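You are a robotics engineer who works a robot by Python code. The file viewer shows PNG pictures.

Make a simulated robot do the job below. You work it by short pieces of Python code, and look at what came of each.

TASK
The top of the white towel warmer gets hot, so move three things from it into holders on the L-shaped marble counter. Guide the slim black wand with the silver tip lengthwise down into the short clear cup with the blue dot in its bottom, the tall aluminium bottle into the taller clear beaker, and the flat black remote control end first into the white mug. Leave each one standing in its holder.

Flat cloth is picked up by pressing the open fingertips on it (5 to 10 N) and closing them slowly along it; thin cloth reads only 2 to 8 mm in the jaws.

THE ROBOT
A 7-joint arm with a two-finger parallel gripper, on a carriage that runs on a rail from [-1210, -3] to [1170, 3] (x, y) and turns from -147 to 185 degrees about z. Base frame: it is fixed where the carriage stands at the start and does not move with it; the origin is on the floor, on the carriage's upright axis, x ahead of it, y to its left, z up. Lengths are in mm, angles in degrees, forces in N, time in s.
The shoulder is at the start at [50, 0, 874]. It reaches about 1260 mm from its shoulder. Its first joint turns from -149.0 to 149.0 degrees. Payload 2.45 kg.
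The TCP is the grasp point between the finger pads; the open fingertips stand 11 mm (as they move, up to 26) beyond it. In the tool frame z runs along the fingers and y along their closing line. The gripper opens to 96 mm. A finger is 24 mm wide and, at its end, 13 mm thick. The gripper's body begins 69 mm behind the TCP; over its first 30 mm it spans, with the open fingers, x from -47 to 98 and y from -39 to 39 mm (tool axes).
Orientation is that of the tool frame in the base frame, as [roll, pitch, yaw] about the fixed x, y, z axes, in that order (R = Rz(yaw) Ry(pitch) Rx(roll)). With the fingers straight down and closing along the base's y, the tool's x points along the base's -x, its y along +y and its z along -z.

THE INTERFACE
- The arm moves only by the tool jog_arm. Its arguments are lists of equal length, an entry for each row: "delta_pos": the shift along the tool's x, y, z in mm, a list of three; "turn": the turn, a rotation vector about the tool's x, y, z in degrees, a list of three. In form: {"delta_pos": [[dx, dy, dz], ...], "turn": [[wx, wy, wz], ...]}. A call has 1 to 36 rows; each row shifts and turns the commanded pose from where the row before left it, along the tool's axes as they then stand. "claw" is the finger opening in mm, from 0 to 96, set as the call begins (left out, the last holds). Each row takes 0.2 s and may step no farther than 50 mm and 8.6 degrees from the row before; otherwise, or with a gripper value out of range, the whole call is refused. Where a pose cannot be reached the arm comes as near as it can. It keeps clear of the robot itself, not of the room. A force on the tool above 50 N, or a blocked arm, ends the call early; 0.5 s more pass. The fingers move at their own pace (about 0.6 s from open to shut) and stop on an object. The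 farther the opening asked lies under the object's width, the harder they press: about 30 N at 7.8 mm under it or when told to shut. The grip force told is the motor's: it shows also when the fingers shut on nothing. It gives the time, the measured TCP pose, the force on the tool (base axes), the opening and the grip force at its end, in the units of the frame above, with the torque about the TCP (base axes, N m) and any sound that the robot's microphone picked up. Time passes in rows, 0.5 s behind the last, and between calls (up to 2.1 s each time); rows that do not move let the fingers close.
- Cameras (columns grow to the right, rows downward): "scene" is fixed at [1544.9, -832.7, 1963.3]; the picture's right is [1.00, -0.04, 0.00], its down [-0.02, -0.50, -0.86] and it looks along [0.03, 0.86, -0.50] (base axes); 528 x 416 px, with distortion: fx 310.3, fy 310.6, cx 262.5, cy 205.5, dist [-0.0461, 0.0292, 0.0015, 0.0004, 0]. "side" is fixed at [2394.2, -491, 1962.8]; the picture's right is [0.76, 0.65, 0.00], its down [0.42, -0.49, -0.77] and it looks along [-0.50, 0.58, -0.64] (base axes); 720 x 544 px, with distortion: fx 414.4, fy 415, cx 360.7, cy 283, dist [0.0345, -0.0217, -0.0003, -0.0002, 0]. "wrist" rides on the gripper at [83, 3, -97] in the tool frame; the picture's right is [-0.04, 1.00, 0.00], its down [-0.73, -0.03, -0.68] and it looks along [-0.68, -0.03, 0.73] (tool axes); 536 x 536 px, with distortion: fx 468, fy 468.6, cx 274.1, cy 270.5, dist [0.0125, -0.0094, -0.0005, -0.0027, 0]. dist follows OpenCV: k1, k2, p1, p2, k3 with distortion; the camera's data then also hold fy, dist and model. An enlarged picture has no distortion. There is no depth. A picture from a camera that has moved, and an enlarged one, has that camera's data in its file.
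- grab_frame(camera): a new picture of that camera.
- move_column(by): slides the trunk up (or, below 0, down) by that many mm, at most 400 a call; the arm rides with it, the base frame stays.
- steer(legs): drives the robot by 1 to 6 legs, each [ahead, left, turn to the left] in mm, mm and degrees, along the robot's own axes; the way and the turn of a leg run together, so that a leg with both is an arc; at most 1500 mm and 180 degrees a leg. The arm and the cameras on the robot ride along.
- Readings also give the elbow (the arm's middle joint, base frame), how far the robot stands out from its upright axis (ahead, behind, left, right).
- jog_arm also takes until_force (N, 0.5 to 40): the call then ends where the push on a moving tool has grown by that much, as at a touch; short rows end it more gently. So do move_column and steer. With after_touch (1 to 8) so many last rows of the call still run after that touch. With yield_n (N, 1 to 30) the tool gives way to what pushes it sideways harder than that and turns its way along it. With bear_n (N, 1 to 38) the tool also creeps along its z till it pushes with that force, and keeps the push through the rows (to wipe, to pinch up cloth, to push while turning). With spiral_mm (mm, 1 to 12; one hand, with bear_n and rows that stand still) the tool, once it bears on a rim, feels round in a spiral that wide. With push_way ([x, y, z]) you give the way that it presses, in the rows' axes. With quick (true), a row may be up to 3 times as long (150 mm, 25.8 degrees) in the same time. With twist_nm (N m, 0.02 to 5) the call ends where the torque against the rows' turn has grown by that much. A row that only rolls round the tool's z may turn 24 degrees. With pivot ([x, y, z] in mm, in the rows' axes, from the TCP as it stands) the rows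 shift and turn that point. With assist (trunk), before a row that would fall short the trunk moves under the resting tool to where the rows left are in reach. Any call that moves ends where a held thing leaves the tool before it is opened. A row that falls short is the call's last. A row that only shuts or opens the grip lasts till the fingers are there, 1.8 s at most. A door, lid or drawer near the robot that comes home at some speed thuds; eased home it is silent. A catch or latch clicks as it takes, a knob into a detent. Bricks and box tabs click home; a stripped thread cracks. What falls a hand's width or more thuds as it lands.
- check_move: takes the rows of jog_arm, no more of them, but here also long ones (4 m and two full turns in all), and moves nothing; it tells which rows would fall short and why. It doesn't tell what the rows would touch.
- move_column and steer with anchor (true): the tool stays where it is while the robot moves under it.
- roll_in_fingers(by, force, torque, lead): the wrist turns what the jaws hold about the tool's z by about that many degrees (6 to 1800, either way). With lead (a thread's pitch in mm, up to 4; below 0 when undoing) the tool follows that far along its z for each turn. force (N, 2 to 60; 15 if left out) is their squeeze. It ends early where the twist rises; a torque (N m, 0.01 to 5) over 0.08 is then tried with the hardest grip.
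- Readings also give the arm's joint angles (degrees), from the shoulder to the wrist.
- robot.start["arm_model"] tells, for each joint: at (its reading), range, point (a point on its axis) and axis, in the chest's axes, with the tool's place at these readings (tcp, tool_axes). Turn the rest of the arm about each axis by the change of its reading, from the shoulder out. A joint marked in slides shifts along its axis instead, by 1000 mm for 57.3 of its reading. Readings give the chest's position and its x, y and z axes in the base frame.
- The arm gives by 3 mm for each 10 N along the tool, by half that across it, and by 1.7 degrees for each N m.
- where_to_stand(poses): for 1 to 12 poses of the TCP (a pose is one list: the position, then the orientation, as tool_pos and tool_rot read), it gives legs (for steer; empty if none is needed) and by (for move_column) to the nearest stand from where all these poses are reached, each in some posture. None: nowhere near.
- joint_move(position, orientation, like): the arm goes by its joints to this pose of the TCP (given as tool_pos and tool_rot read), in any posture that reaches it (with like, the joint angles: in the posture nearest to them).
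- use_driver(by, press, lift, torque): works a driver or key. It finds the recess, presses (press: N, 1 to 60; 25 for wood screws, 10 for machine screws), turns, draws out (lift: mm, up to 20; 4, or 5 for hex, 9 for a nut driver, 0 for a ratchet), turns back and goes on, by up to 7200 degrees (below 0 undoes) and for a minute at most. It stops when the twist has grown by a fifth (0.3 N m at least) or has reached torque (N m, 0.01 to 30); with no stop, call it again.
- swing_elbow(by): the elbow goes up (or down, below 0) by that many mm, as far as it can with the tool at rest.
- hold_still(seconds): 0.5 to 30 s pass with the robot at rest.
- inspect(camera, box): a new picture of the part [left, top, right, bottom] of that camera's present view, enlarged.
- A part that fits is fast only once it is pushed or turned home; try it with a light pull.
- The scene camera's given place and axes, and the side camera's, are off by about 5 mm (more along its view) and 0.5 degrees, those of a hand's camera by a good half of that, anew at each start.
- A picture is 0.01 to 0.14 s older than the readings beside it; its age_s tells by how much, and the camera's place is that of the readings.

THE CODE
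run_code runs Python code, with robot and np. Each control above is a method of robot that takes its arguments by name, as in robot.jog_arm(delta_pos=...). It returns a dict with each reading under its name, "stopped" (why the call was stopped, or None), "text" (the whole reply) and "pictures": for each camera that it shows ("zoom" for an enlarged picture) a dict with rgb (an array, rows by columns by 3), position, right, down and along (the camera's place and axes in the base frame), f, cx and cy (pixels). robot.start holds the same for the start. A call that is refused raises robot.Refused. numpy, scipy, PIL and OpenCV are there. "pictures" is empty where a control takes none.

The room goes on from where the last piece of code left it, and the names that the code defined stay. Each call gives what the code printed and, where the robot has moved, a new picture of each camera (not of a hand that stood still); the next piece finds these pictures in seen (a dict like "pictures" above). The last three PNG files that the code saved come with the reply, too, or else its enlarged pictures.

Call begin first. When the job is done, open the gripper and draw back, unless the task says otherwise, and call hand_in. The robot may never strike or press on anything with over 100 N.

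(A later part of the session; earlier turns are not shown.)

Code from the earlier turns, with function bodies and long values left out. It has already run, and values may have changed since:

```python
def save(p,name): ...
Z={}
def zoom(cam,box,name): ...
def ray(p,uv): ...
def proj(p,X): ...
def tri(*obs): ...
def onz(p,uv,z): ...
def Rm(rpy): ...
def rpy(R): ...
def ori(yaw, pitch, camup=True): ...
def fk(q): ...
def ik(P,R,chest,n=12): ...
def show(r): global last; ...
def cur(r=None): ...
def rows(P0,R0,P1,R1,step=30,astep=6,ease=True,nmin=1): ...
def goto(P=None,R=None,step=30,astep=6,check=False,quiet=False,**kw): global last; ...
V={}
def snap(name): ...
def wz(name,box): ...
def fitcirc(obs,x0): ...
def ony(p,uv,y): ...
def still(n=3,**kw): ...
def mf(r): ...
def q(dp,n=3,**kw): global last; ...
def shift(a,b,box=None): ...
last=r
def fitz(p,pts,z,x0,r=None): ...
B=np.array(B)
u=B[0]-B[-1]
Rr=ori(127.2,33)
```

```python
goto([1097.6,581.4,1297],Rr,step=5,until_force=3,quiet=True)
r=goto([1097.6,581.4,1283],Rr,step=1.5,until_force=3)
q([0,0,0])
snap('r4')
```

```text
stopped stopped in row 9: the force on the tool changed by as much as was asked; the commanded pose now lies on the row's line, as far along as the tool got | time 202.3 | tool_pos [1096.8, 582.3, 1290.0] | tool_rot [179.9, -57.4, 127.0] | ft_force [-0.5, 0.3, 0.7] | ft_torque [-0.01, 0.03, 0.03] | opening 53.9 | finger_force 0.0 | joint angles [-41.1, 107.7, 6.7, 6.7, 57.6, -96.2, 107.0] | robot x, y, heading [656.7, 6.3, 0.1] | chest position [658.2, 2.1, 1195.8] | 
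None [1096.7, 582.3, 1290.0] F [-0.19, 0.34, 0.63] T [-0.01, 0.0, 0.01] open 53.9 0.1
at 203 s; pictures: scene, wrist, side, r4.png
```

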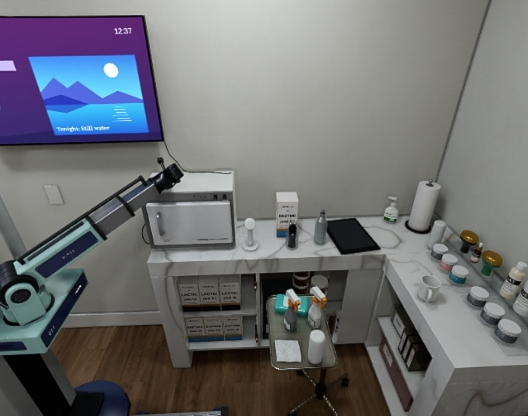

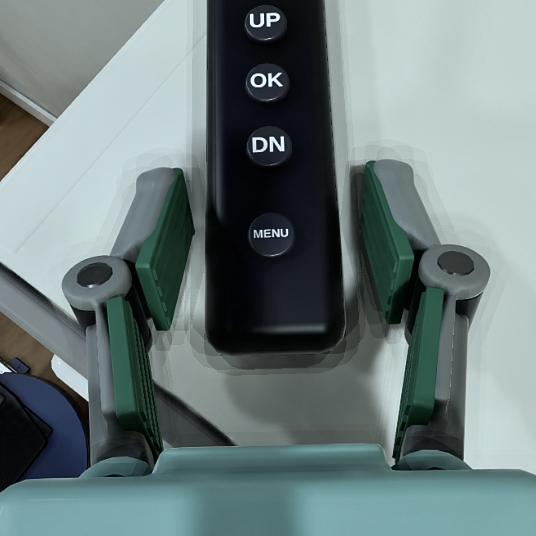

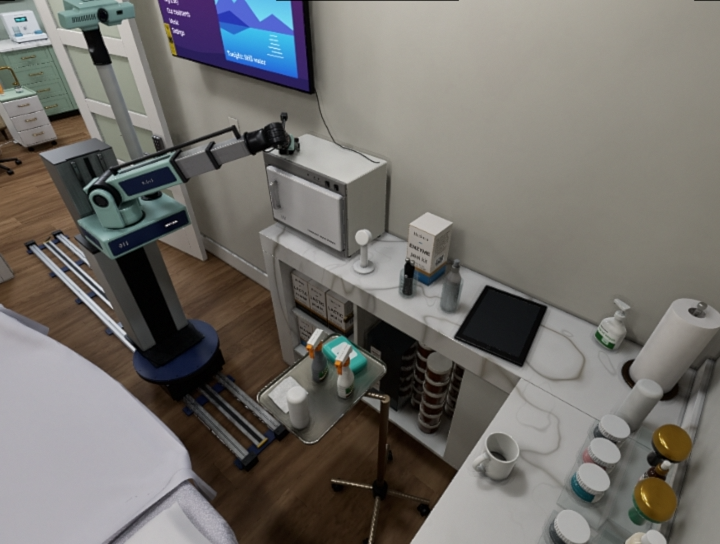

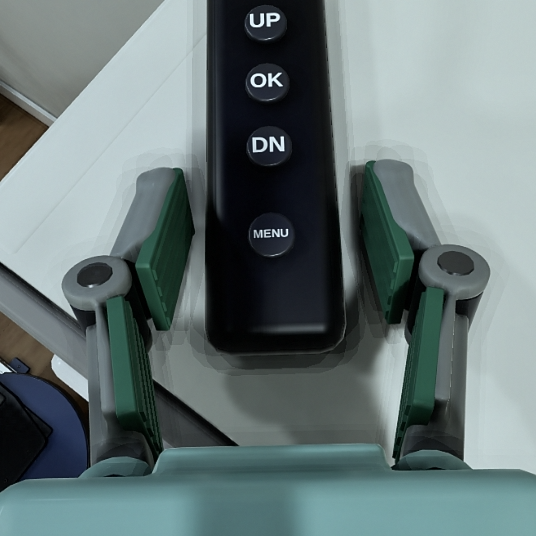

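```python
P,R=cur()
q(np.array([0,0,2.3])-1.2*R[:,1],n=2)
q([0,0,0],claw=0,n=4)
G2=cur();print(G2[0],np.round(G2[1],3).tolist())
a=snap('r5')
goto(G2[0]+[0,0,8],step=2,quiet=True);q([0,0,0])
b=snap('r6');print(shift(a,b,(240,5,300,110)),shift(a,b,(240,205,305,265)))
goto(G2[0]+[0,0,30],step=8,quiet=True);q([0,0,0])
b=snap('r6');print(shift(a,b,(240,5,300,110)),shift(a,b,(240,205,305,265)))
zoom('side',[255,95,335,175],'s6')
```

```text
None [1097.1, 578.9, 1290.9] F [-0.01, 0.08, 0.02] T [0.0, 0.04, 0.01] open 53.9 0.1
None [1097.1, 578.8, 1291.2] F [-0.09, 0.01, 0.21] T [-0.03, 0.04, -0.02] open 42.3 30.1
[1097.1  578.8 1291.2] [[-0.328, 0.796, -0.51], [0.431, 0.606, 0.668], [0.841, -0.001, -0.542]]
None [1097.5, 579.8, 1298.9] F [-0.27, -0.02, -1.11] T [-0.06, -0.02, -0.01] open 42.3 30.7
(0, 0, 1.0) (0, 0, 0.999)
None [1097.9, 579.4, 1321.8] F [0.08, 0.27, -0.72] T [-0.04, -0.02, 0.0] open 42.3 29.6
(0, 0, 1.0) (0, 0, 0.999)
at 210 s; pictures: scene, wrist, side, r5.png, r6.png, s6.png
```

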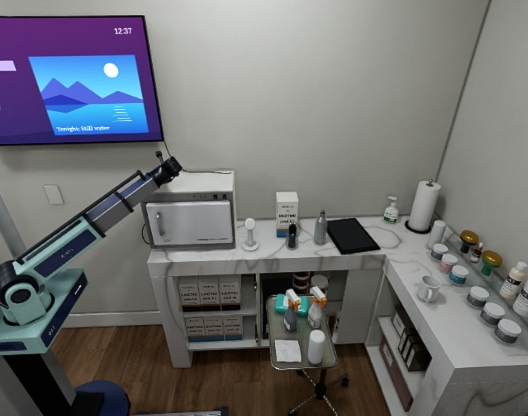

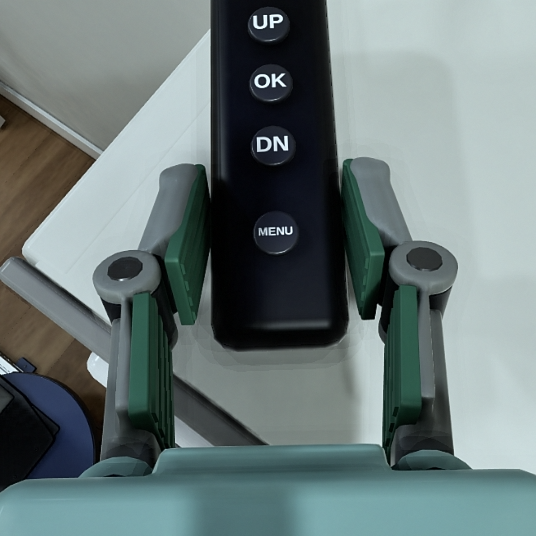

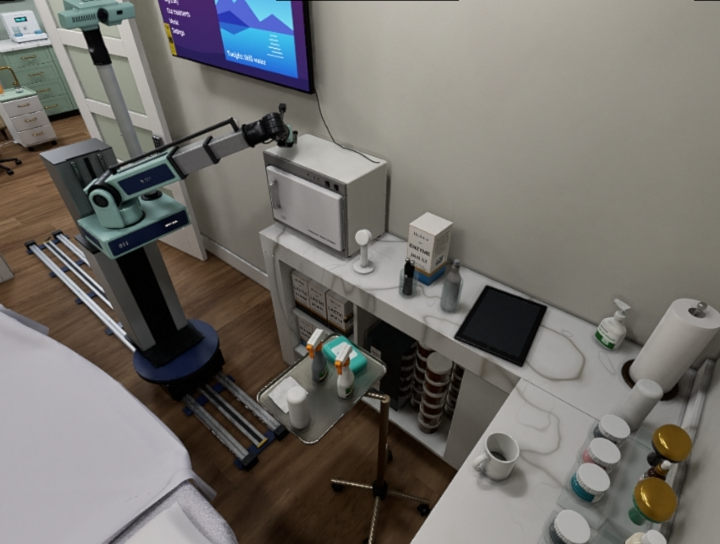

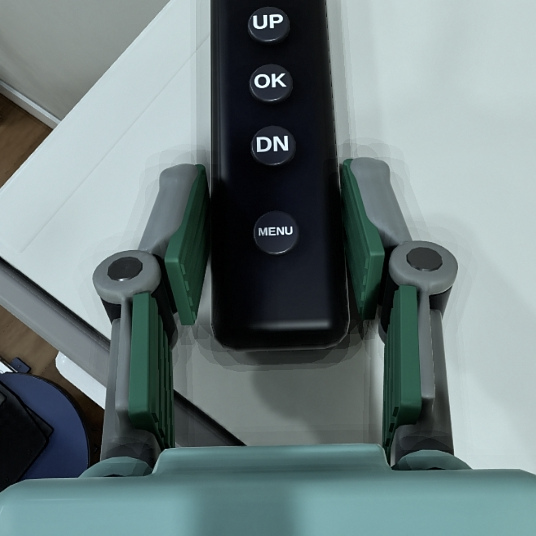

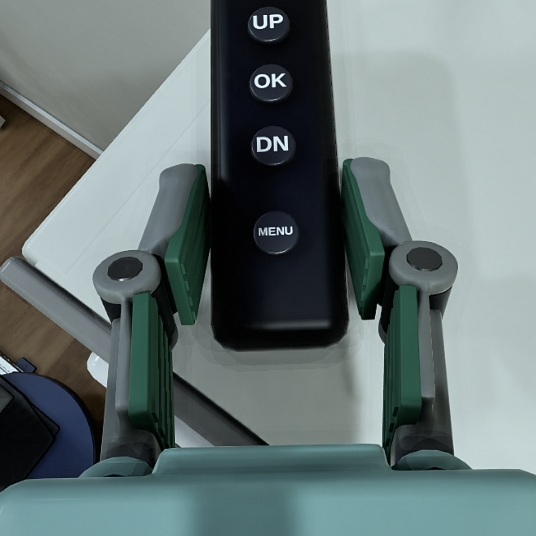

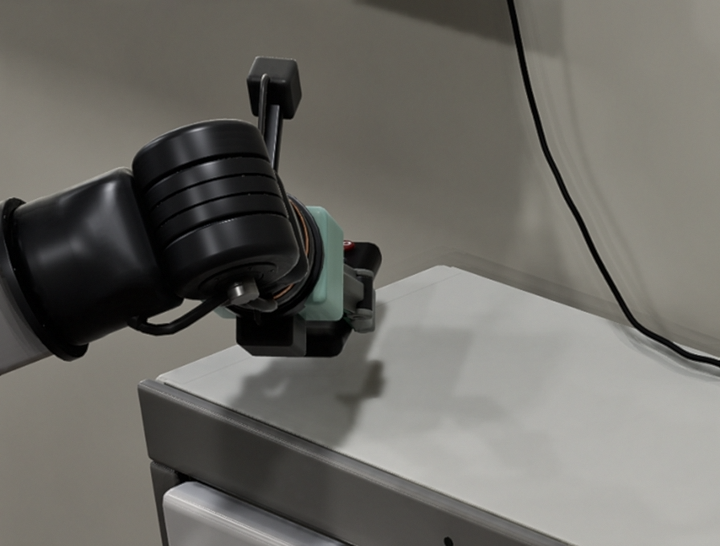

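```python
uw=np.array([np.cos(np.radians(127.2)),np.sin(np.radians(127.2)),0])
ut=G2[1].T@uw
Et=G2[1].T@(np.array([1023.5,679.8,1277.5])-G2[0]);print(ut.round(3).tolist(),Et)
phi=np.degrees(np.arctan2(ut[0],ut[2]));print(phi)
goto([1130,530,1370],step=15,quiet=True)
goto([1330,290,1400],ori(90,33),step=20,astep=4)
Rf=ori(6,90-phi,False);print(Rf@ut,Rf@Et)
ch=np.array(last['chest position'])
print(ik(np.array([1480,110,1330.]),Rf,ch), ik(np.array([2310,124,1040.]),Rf,ch+[500,0,0]))
goto([1480,110,1330],Rf,step=20,astep=4,check=True)
```

```text
[0.542, 0.001, 0.841] [ 56.2   2.6 112.4]
32.80003973610348
stopped None | time 217.3 | tool_pos [1329.2, 288.7, 1402.4] | tool_rot [179.6, -57.1, 90.0] | ft_force [-1.2, -0.2, -0.6] | ft_torque [-0.05, 0.0, 0.0] | opening 42.3 | finger_force 29.5 | joint angles [-9.7, 117.2, 7.1, 7.0, 56.3, -96.7, 117.9] | robot x, y, heading [656.7, 6.3, 0.1] | chest position [658.3, 2.1, 1195.9] | 
[-0.  0. -1.] [  13.3    4.1 -124.9]
[array([ -8.3, 115.5,   7.8,   7.8,  -1.3, -82.7,   2.1])] [array([ -6.3,  91.5,  15.2,  15.2,  -0.2, -58.7,   0.4])]
every row is in reach 33
at 217 s; pictures: scene, wrist, side
```

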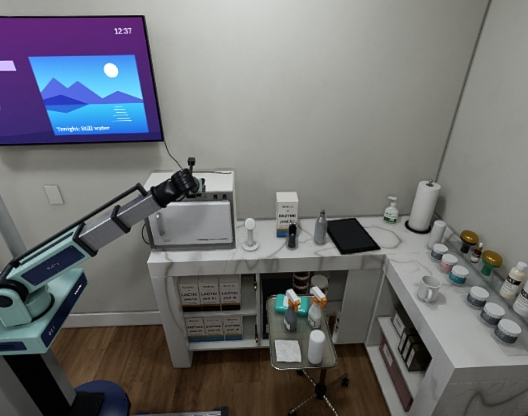

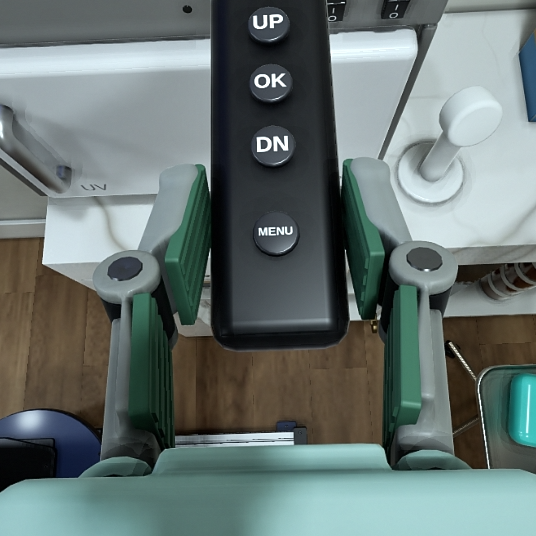

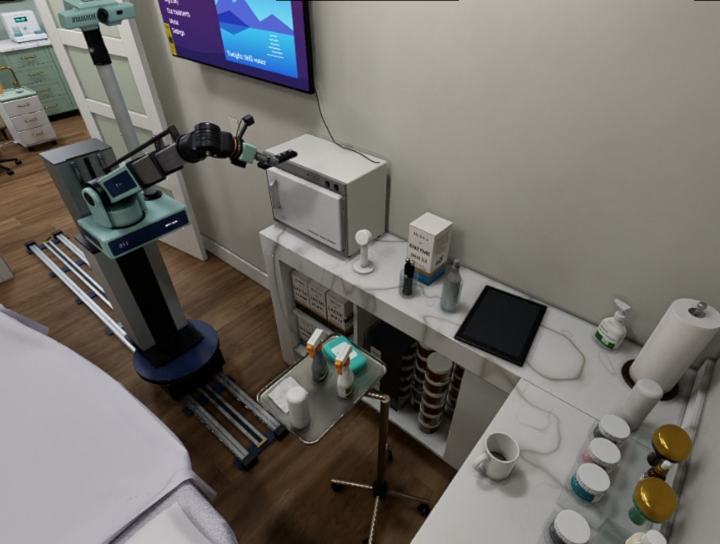

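```python
goto([1480,110,1330],Rf,step=20,astep=4)
b=snap('r6');print(shift(a,b,(240,5,300,110)),shift(a,b,(240,205,305,265)))
show(robot.steer(legs=[[500,0,0]]))
```

```text
stopped None | time 224.2 | tool_pos [1479.7, 110.1, 1329.0] | tool_rot [-180.0, 32.8, -174.3] | ft_force [-0.9, -0.4, -0.5] | ft_torque [0.0, 0.0, 0.0] | opening 42.3 | finger_force 29.6 | joint angles [-8.5, 115.4, 7.9, 7.8, -1.5, -82.6, 2.4] | robot x, y, heading [656.7, 6.3, 0.1] | chest position [658.3, 2.1, 1195.9] | 
(0, 0, 0.976) (0, 0, 0.901)
stopped None | time 227.4 | tool_pos [1981.4, 110.0, 1328.4] | tool_rot [-180.0, 32.8, -174.4] | ft_force [-0.7, -0.3, -1.2] | ft_torque [0.04, -0.02, 0.01] | opening 42.3 | finger_force 30.1 | joint angles [-8.5, 115.4, 7.9, 7.8, -1.5, -82.6, 2.4] | robot x, y, heading [1155.5, 4.6, -0.5] | chest position [1158.4, 4.3, 1195.8] |
at 227 s; pictures: scene, wrist, side, r6.png
```

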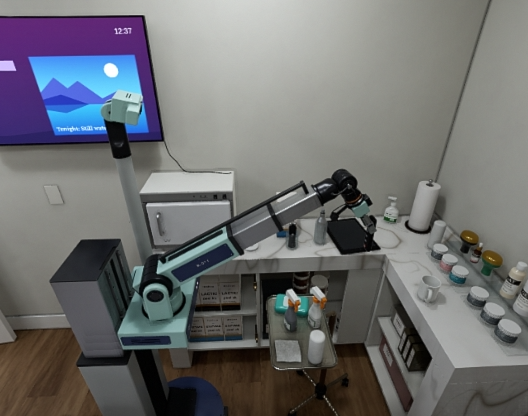

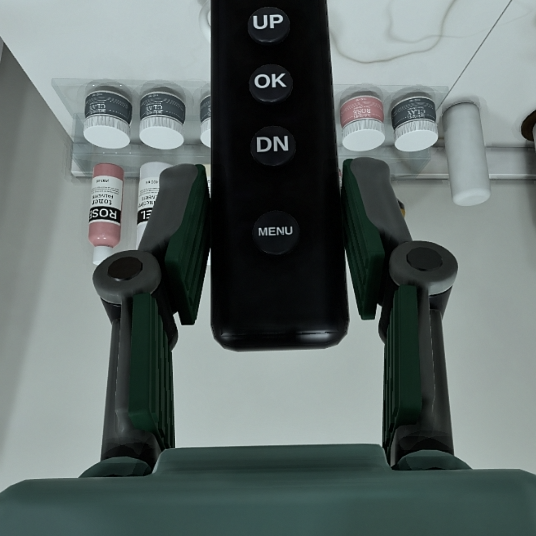

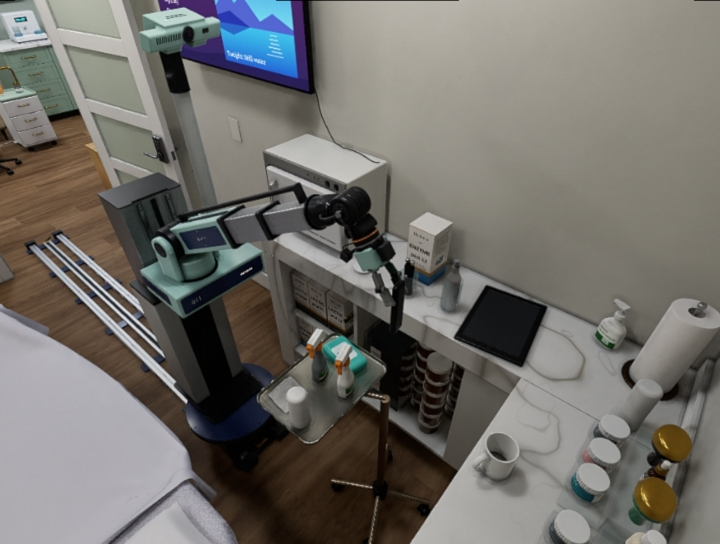

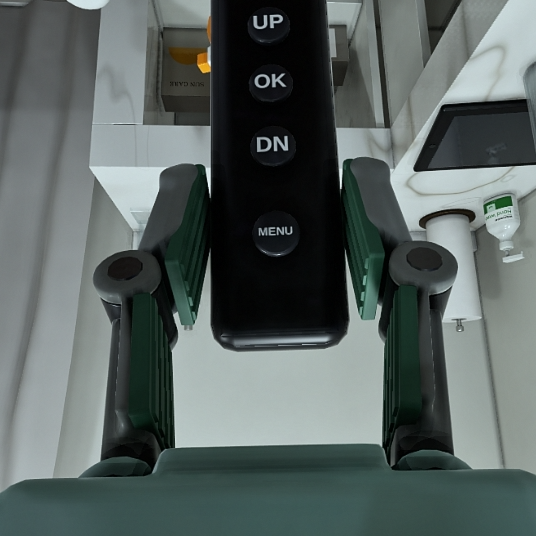

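```python
goto([2309,122.5,1220],Rf,step=22,quiet=True)
goto([2309,122.5,1153],Rf,step=12)
zoom('side',[450,370,570,490],'s9');zoom('scene',[390,230,470,310],'c9')
```

```text
stopped None | time 233.6 | tool_pos [2309.3, 121.4, 1152.0] | tool_rot [-180.0, 32.7, -174.0] | ft_force [0.1, 0.3, -1.2] | ft_torque [0.0, 0.02, -0.02] | opening 42.3 | finger_force 30.0 | joint angles [-6.5, 98.0, 15.5, 15.4, -0.1, -65.2, 0.2] | robot x, y, heading [1155.9, 4.6, -0.4] | chest position [1158.6, 4.2, 1195.8] |
at 234 s; pictures: scene, wrist, side, s9.png, c9.png
```

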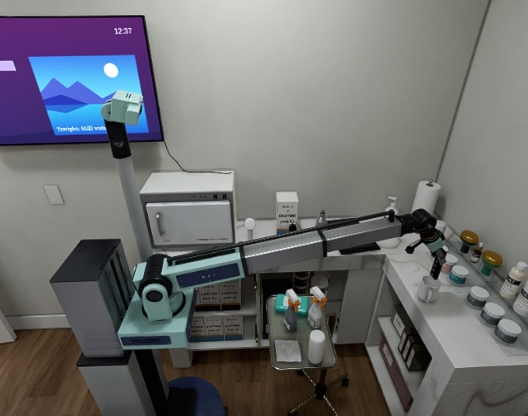

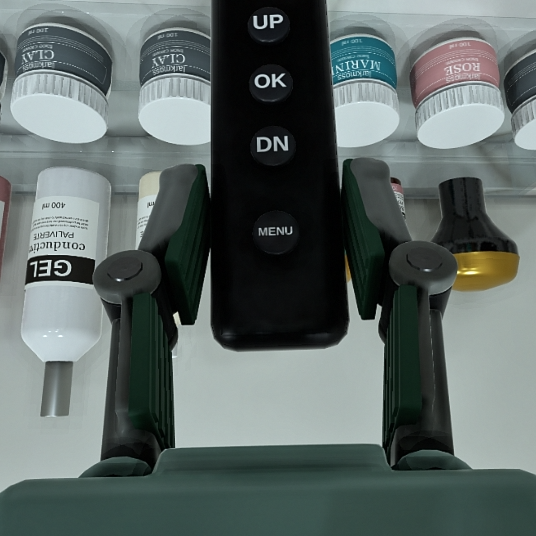

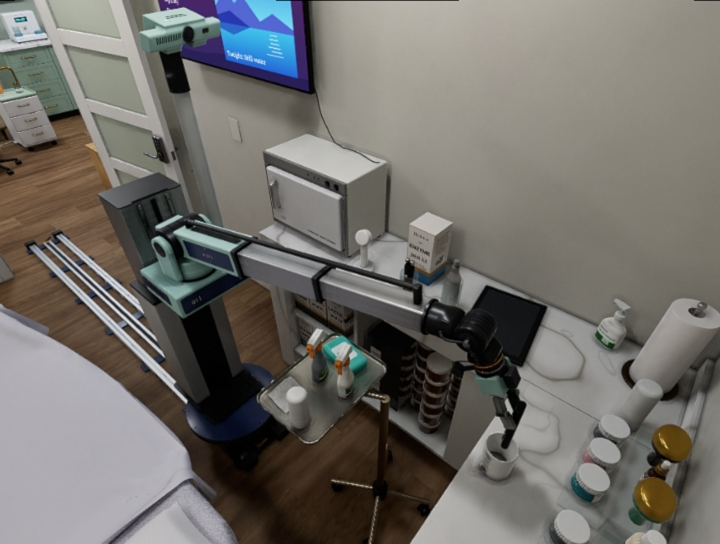

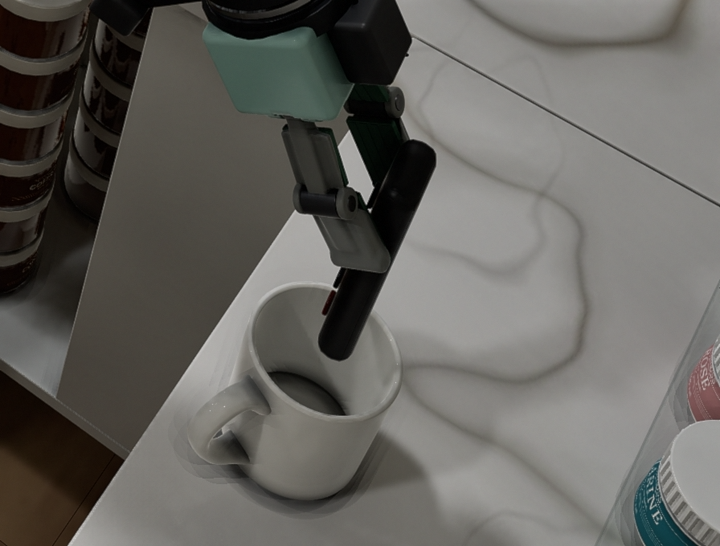

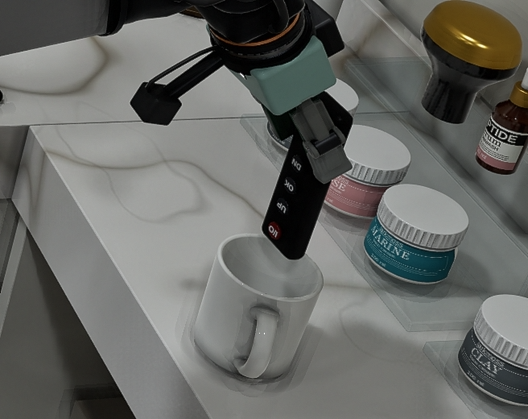

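```python
X,e=tri((Z['s9'],(329,302)),(Z['c9'],(273,231)));M,e2=tri((Z['s9'],(326,351)),(Z['c9'],(270,267)))
print(X,e,M,e2,'axis offset',X[:2]+np.array([11,1.2])-M[:2])
if np.linalg.norm(X[:2]+np.array([11,1.2])-M[:2])<7:
    goto([2309,122.5,1065],Rf,step=6,until_force=2.5)
zoom('side',[450,385,570,495],'s9');zoom('scene',[390,235,470,315],'c9')
```

```text
[2306.7  125.  1051.4] [0.8, 0.8] [2314.6  124.1 1012.4] [1.0, 1.0] axis offset [3.1 2.1]
stopped None | time 237.9 | tool_pos [2309.9, 123.2, 1067.0] | tool_rot [-179.9, 33.2, -173.9] | ft_force [-1.4, 0.9, -0.1] | ft_torque [0.04, 0.01, -0.01] | opening 42.3 | finger_force 30.0 | joint angles [-6.5, 93.0, 15.2, 15.1, -0.2, -59.8, 0.3] | robot x, y, heading [1155.9, 4.6, -0.4] | chest position [1158.6, 4.2, 1195.8] |
at 238 s; pictures: scene, wrist, side, s9.png, c9.png
```

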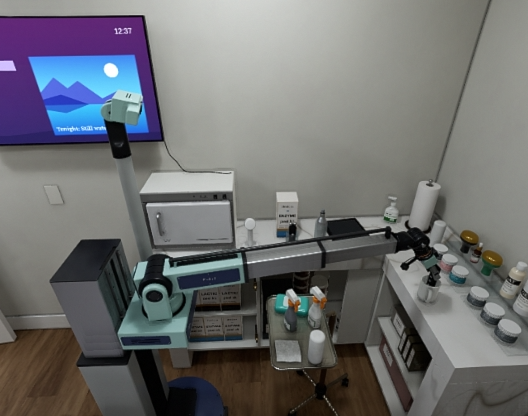

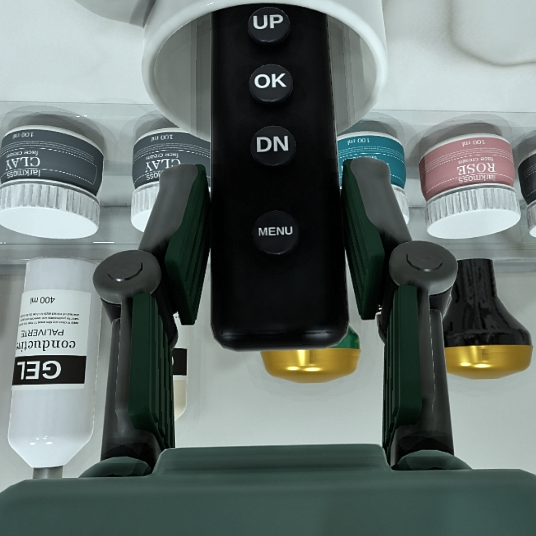

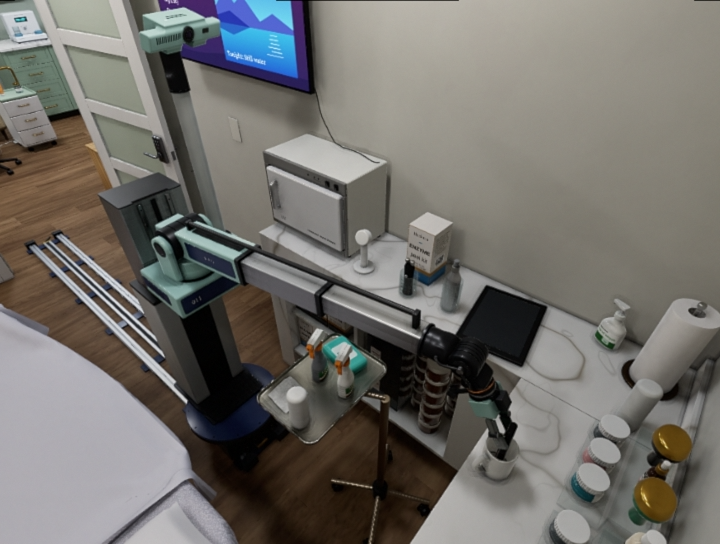

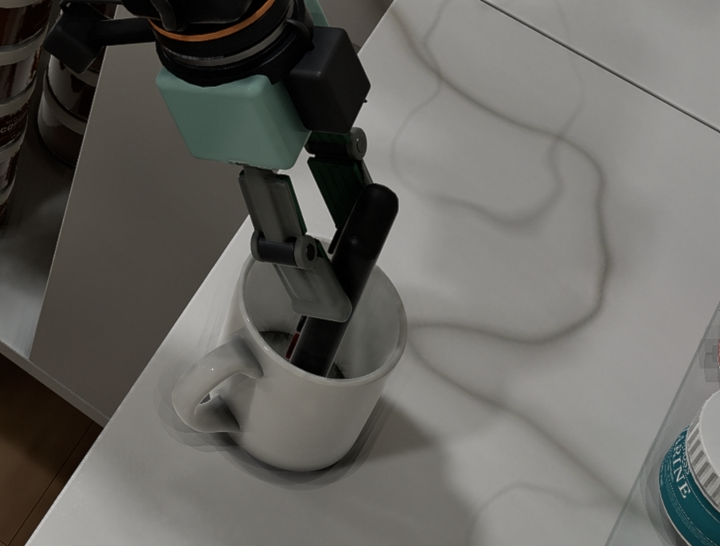

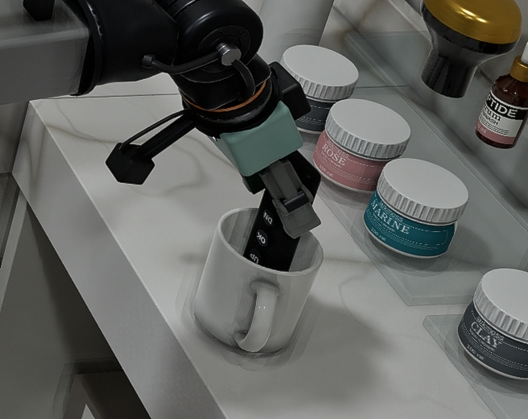

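```python
r=goto([2307.5,121,1036],Rf,step=1.5,until_force=2.5)
q([0,0,0])
b=snap('r7');print(shift(a,b,(240,120,305,265)))
zoom('side',[450,385,570,495],'s9');zoom('scene',[390,235,470,315],'c9')
```

```text
stopped stopped in row 19: the force on the tool changed by as much as was asked; the commanded pose now lies on the row's line, as far along as the tool got | time 242.2 | tool_pos [2307.8, 122.3, 1043.3] | tool_rot [-180.0, 32.8, -174.0] | ft_force [0.2, -0.1, 0.4] | ft_torque [0.02, -0.03, 0.0] | opening 42.3 | finger_force 30.1 | joint angles [-6.4, 91.7, 15.2, 15.1, -0.1, -58.9, 0.2] | robot x, y, heading [1155.9, 4.6, -0.4] | chest position [1158.5, 4.2, 1195.8] | 
None [2307.8, 122.3, 1043.3] F [-0.07, -0.19, 0.39] T [0.04, -0.05, 0.02] open 42.3 30.6
(0, 0, 0.971)
at 243 s; pictures: scene, wrist, side, r7.png, s9.png, c9.png
```

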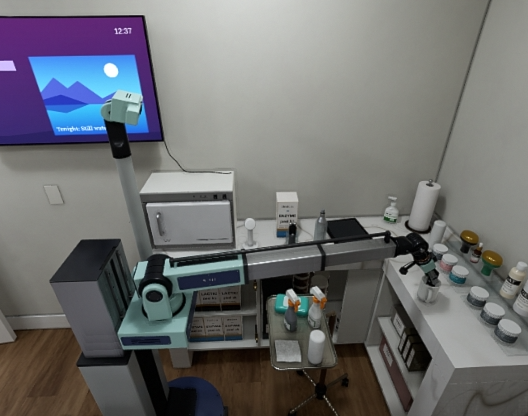

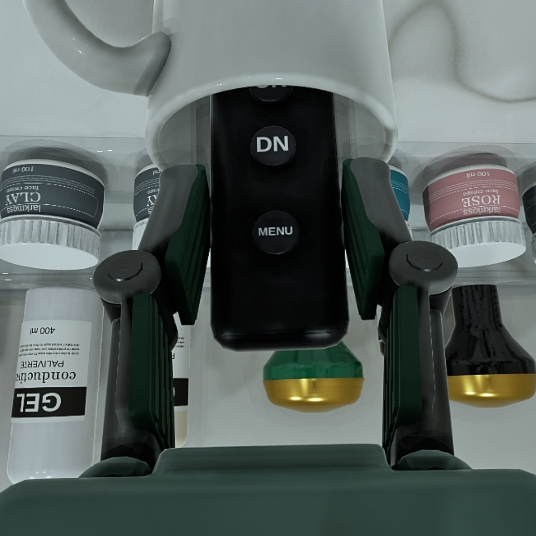

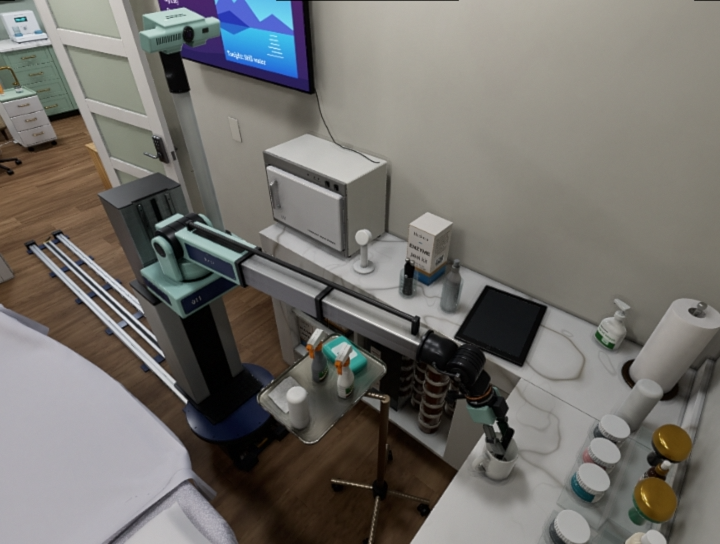

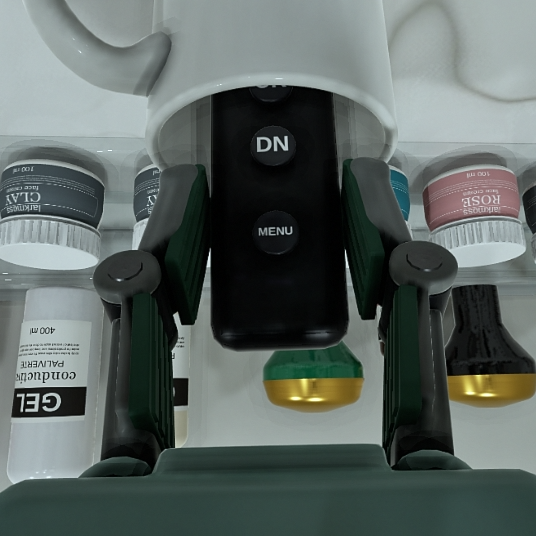

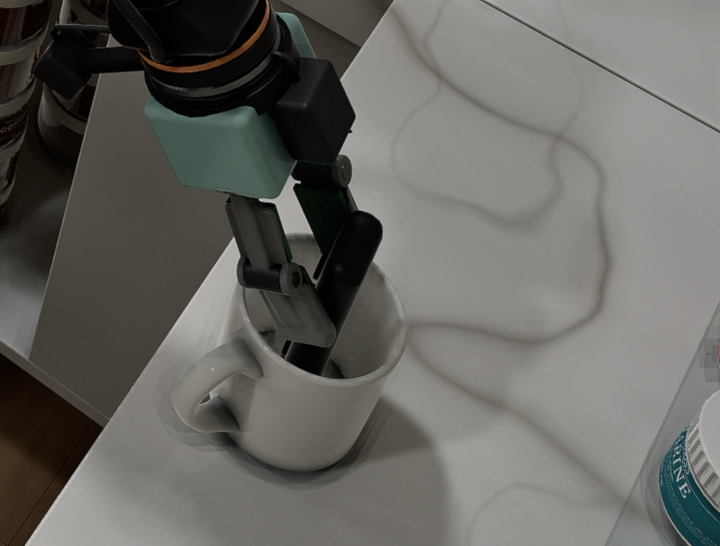

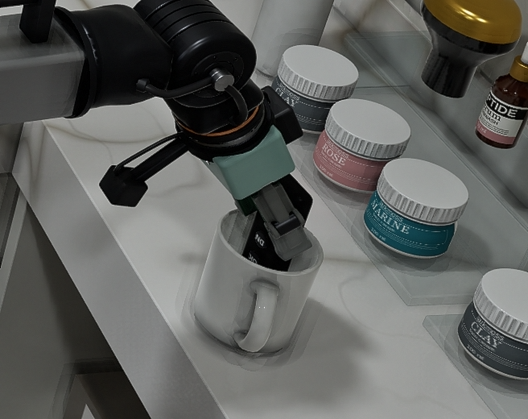

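```python
q([0,0,0],claw=48,n=5)
b=snap('r7');print(shift(a,b,(240,120,305,265)))
q([0,0,0],claw=72,n=4)
P,R=cur()
goto(P-60*R[:,2],step=8,until_force=3,quiet=True)
goto(P-130*R[:,2]+[-20,0,10],step=15)
zoom('side',[450,385,570,495],'s9');zoom('scene',[390,235,470,315],'c9')
```

```text
None [2307.0, 121.6, 1044.2] F [0.2, 0.22, -0.21] T [-0.01, 0.05, 0.05] open 47.8 0.1
(-3, 0, 0.92)
None [2307.0, 121.6, 1044.2] F [-0.1, 0.02, -0.02] T [0.01, -0.01, 0.01] open 72.0 0.0
stopped None | time 251.6 | tool_pos [2217.6, 113.7, 1162.4] | tool_rot [-180.0, 32.8, -174.0] | ft_force [-0.2, 0.2, -0.4] | ft_torque [0.04, 0.02, 0.05] | opening 72.0 | finger_force 0.0 | joint angles [-6.5, 99.4, 12.9, 12.8, -0.1, -66.7, 0.2] | robot x, y, heading [1155.9, 4.6, -0.4] | chest position [1158.5, 4.2, 1195.8] |
at 252 s; pictures: scene, wrist, side, r7.png, s9.png, c9.png
```

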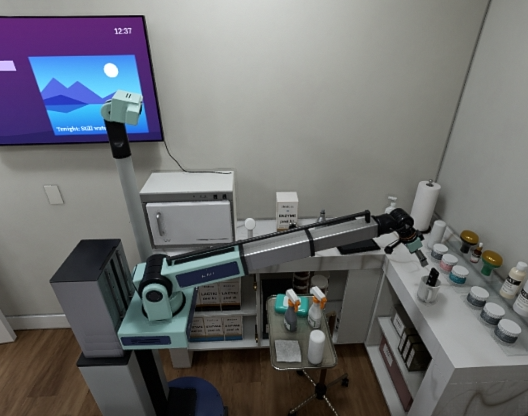

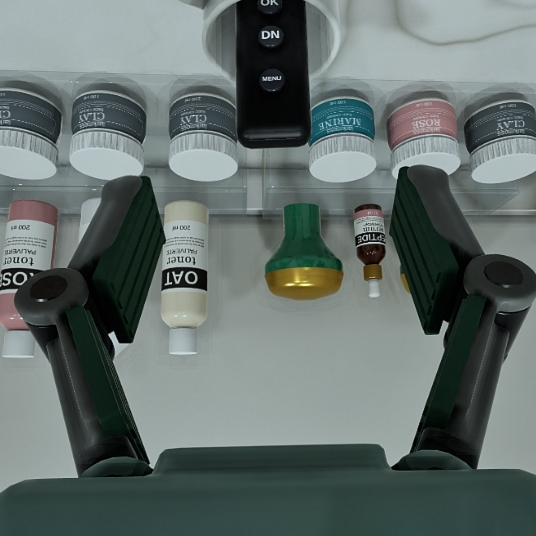

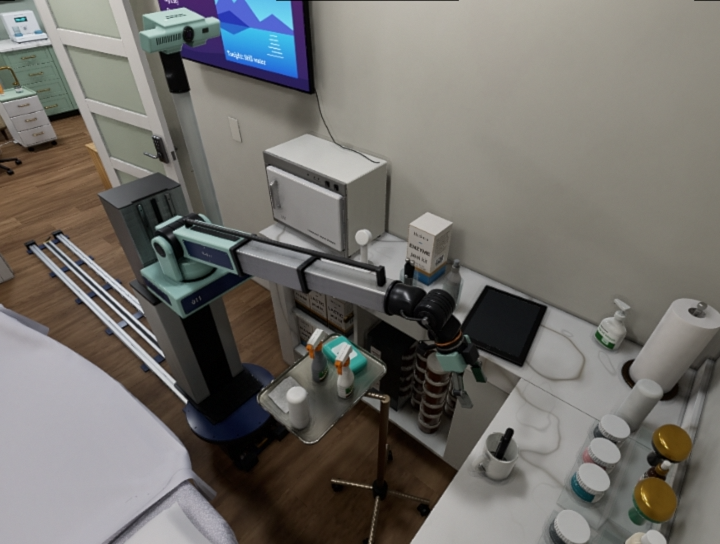

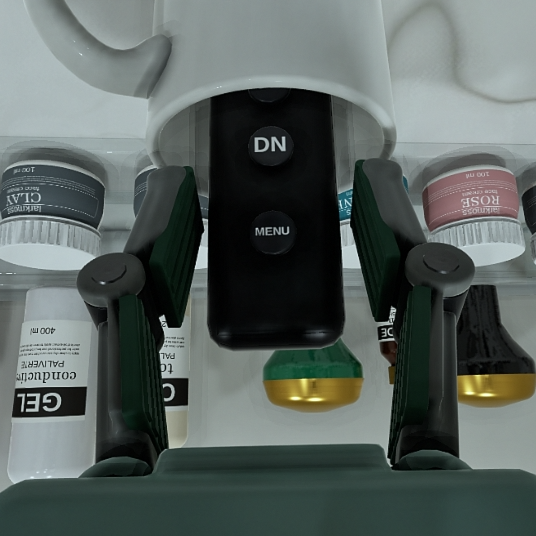

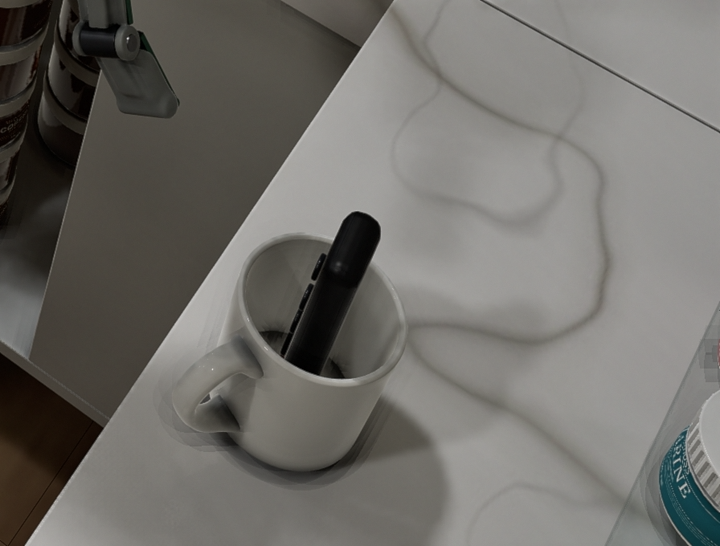

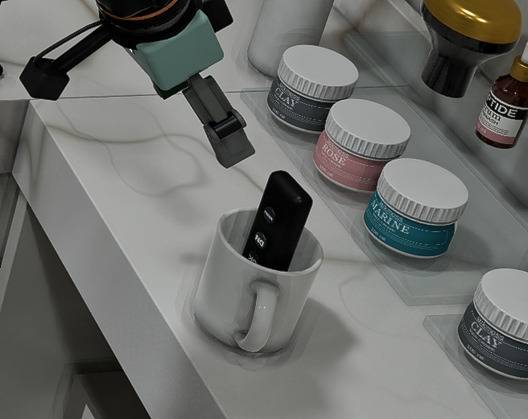

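```python
goto([1950,80,1330],Rf,step=25,claw=96,quiet=True)
show(robot.steer(legs=[[-900,0,0]]))
r=robot.hold_still(seconds=4);last=r
zoom('side',[370,220,490,330],'f1');zoom('side',[440,400,560,500],'f2');zoom('side',[250,95,400,260],'f3')
```

```text
stopped None | time 260.1 | tool_pos [1056.7, 72.4, 1331.1] | tool_rot [-180.0, 32.9, -174.3] | ft_force [-0.2, -0.2, 0.1] | ft_torque [0.01, 0.03, -0.02] | opening 95.9 | finger_force 0.2 | joint angles [-6.2, 116.8, 7.0, 6.9, 0.0, -84.1, 0.0] | robot x, y, heading [265.1, 1.7, -0.8] | chest position [267.7, -1.3, 1196.2] |
at 264 s; pictures: scene, wrist, side, f1.png, f2.png, f3.png
```

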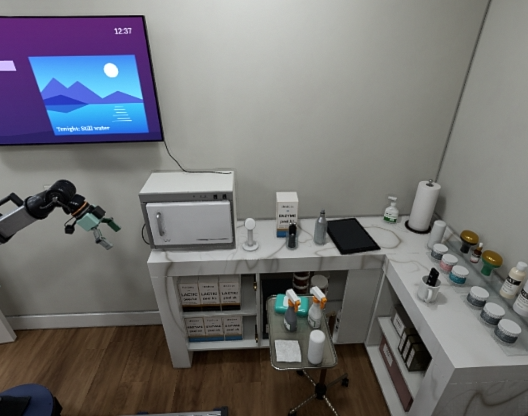

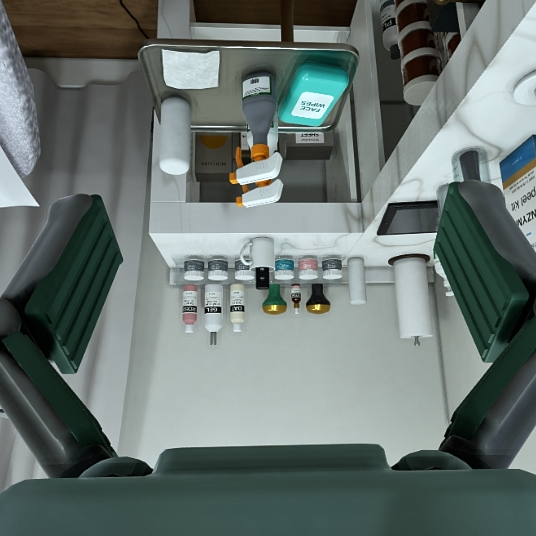

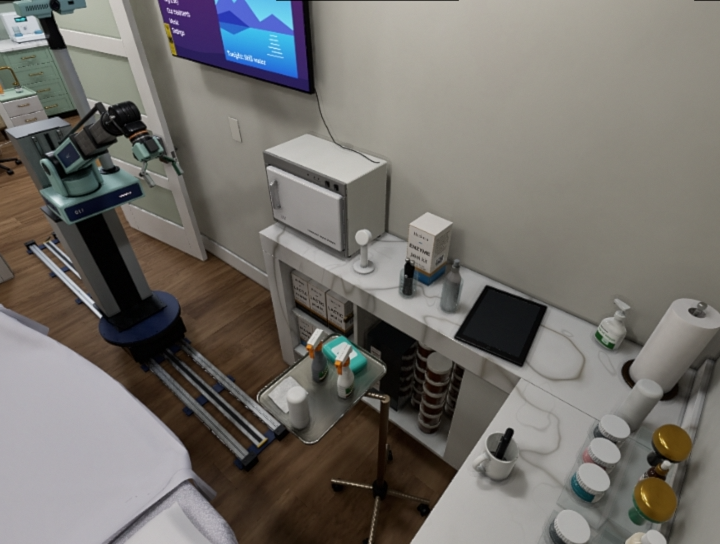

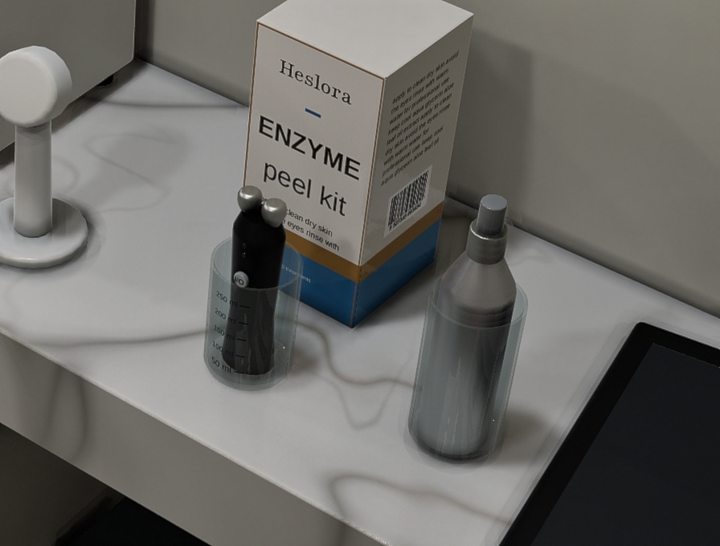

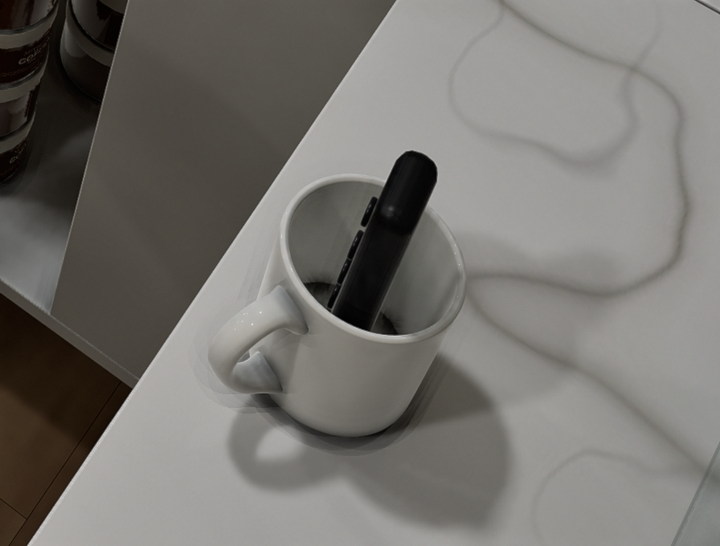

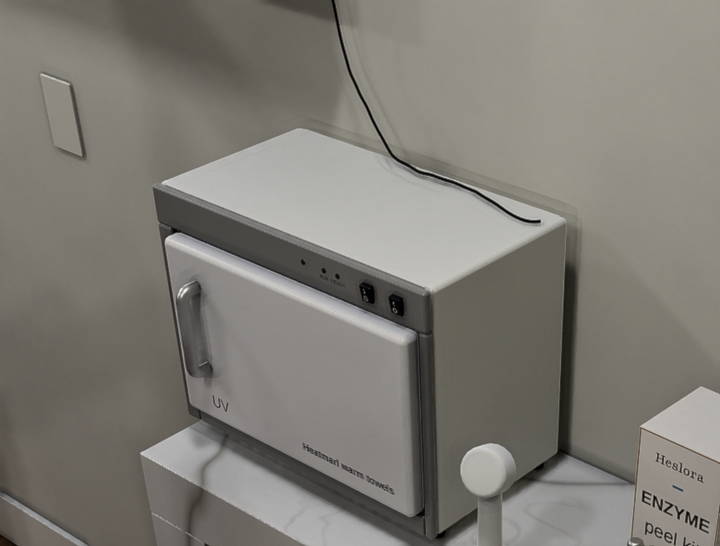

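Request:
hand_in()

```text
Handed in.
```

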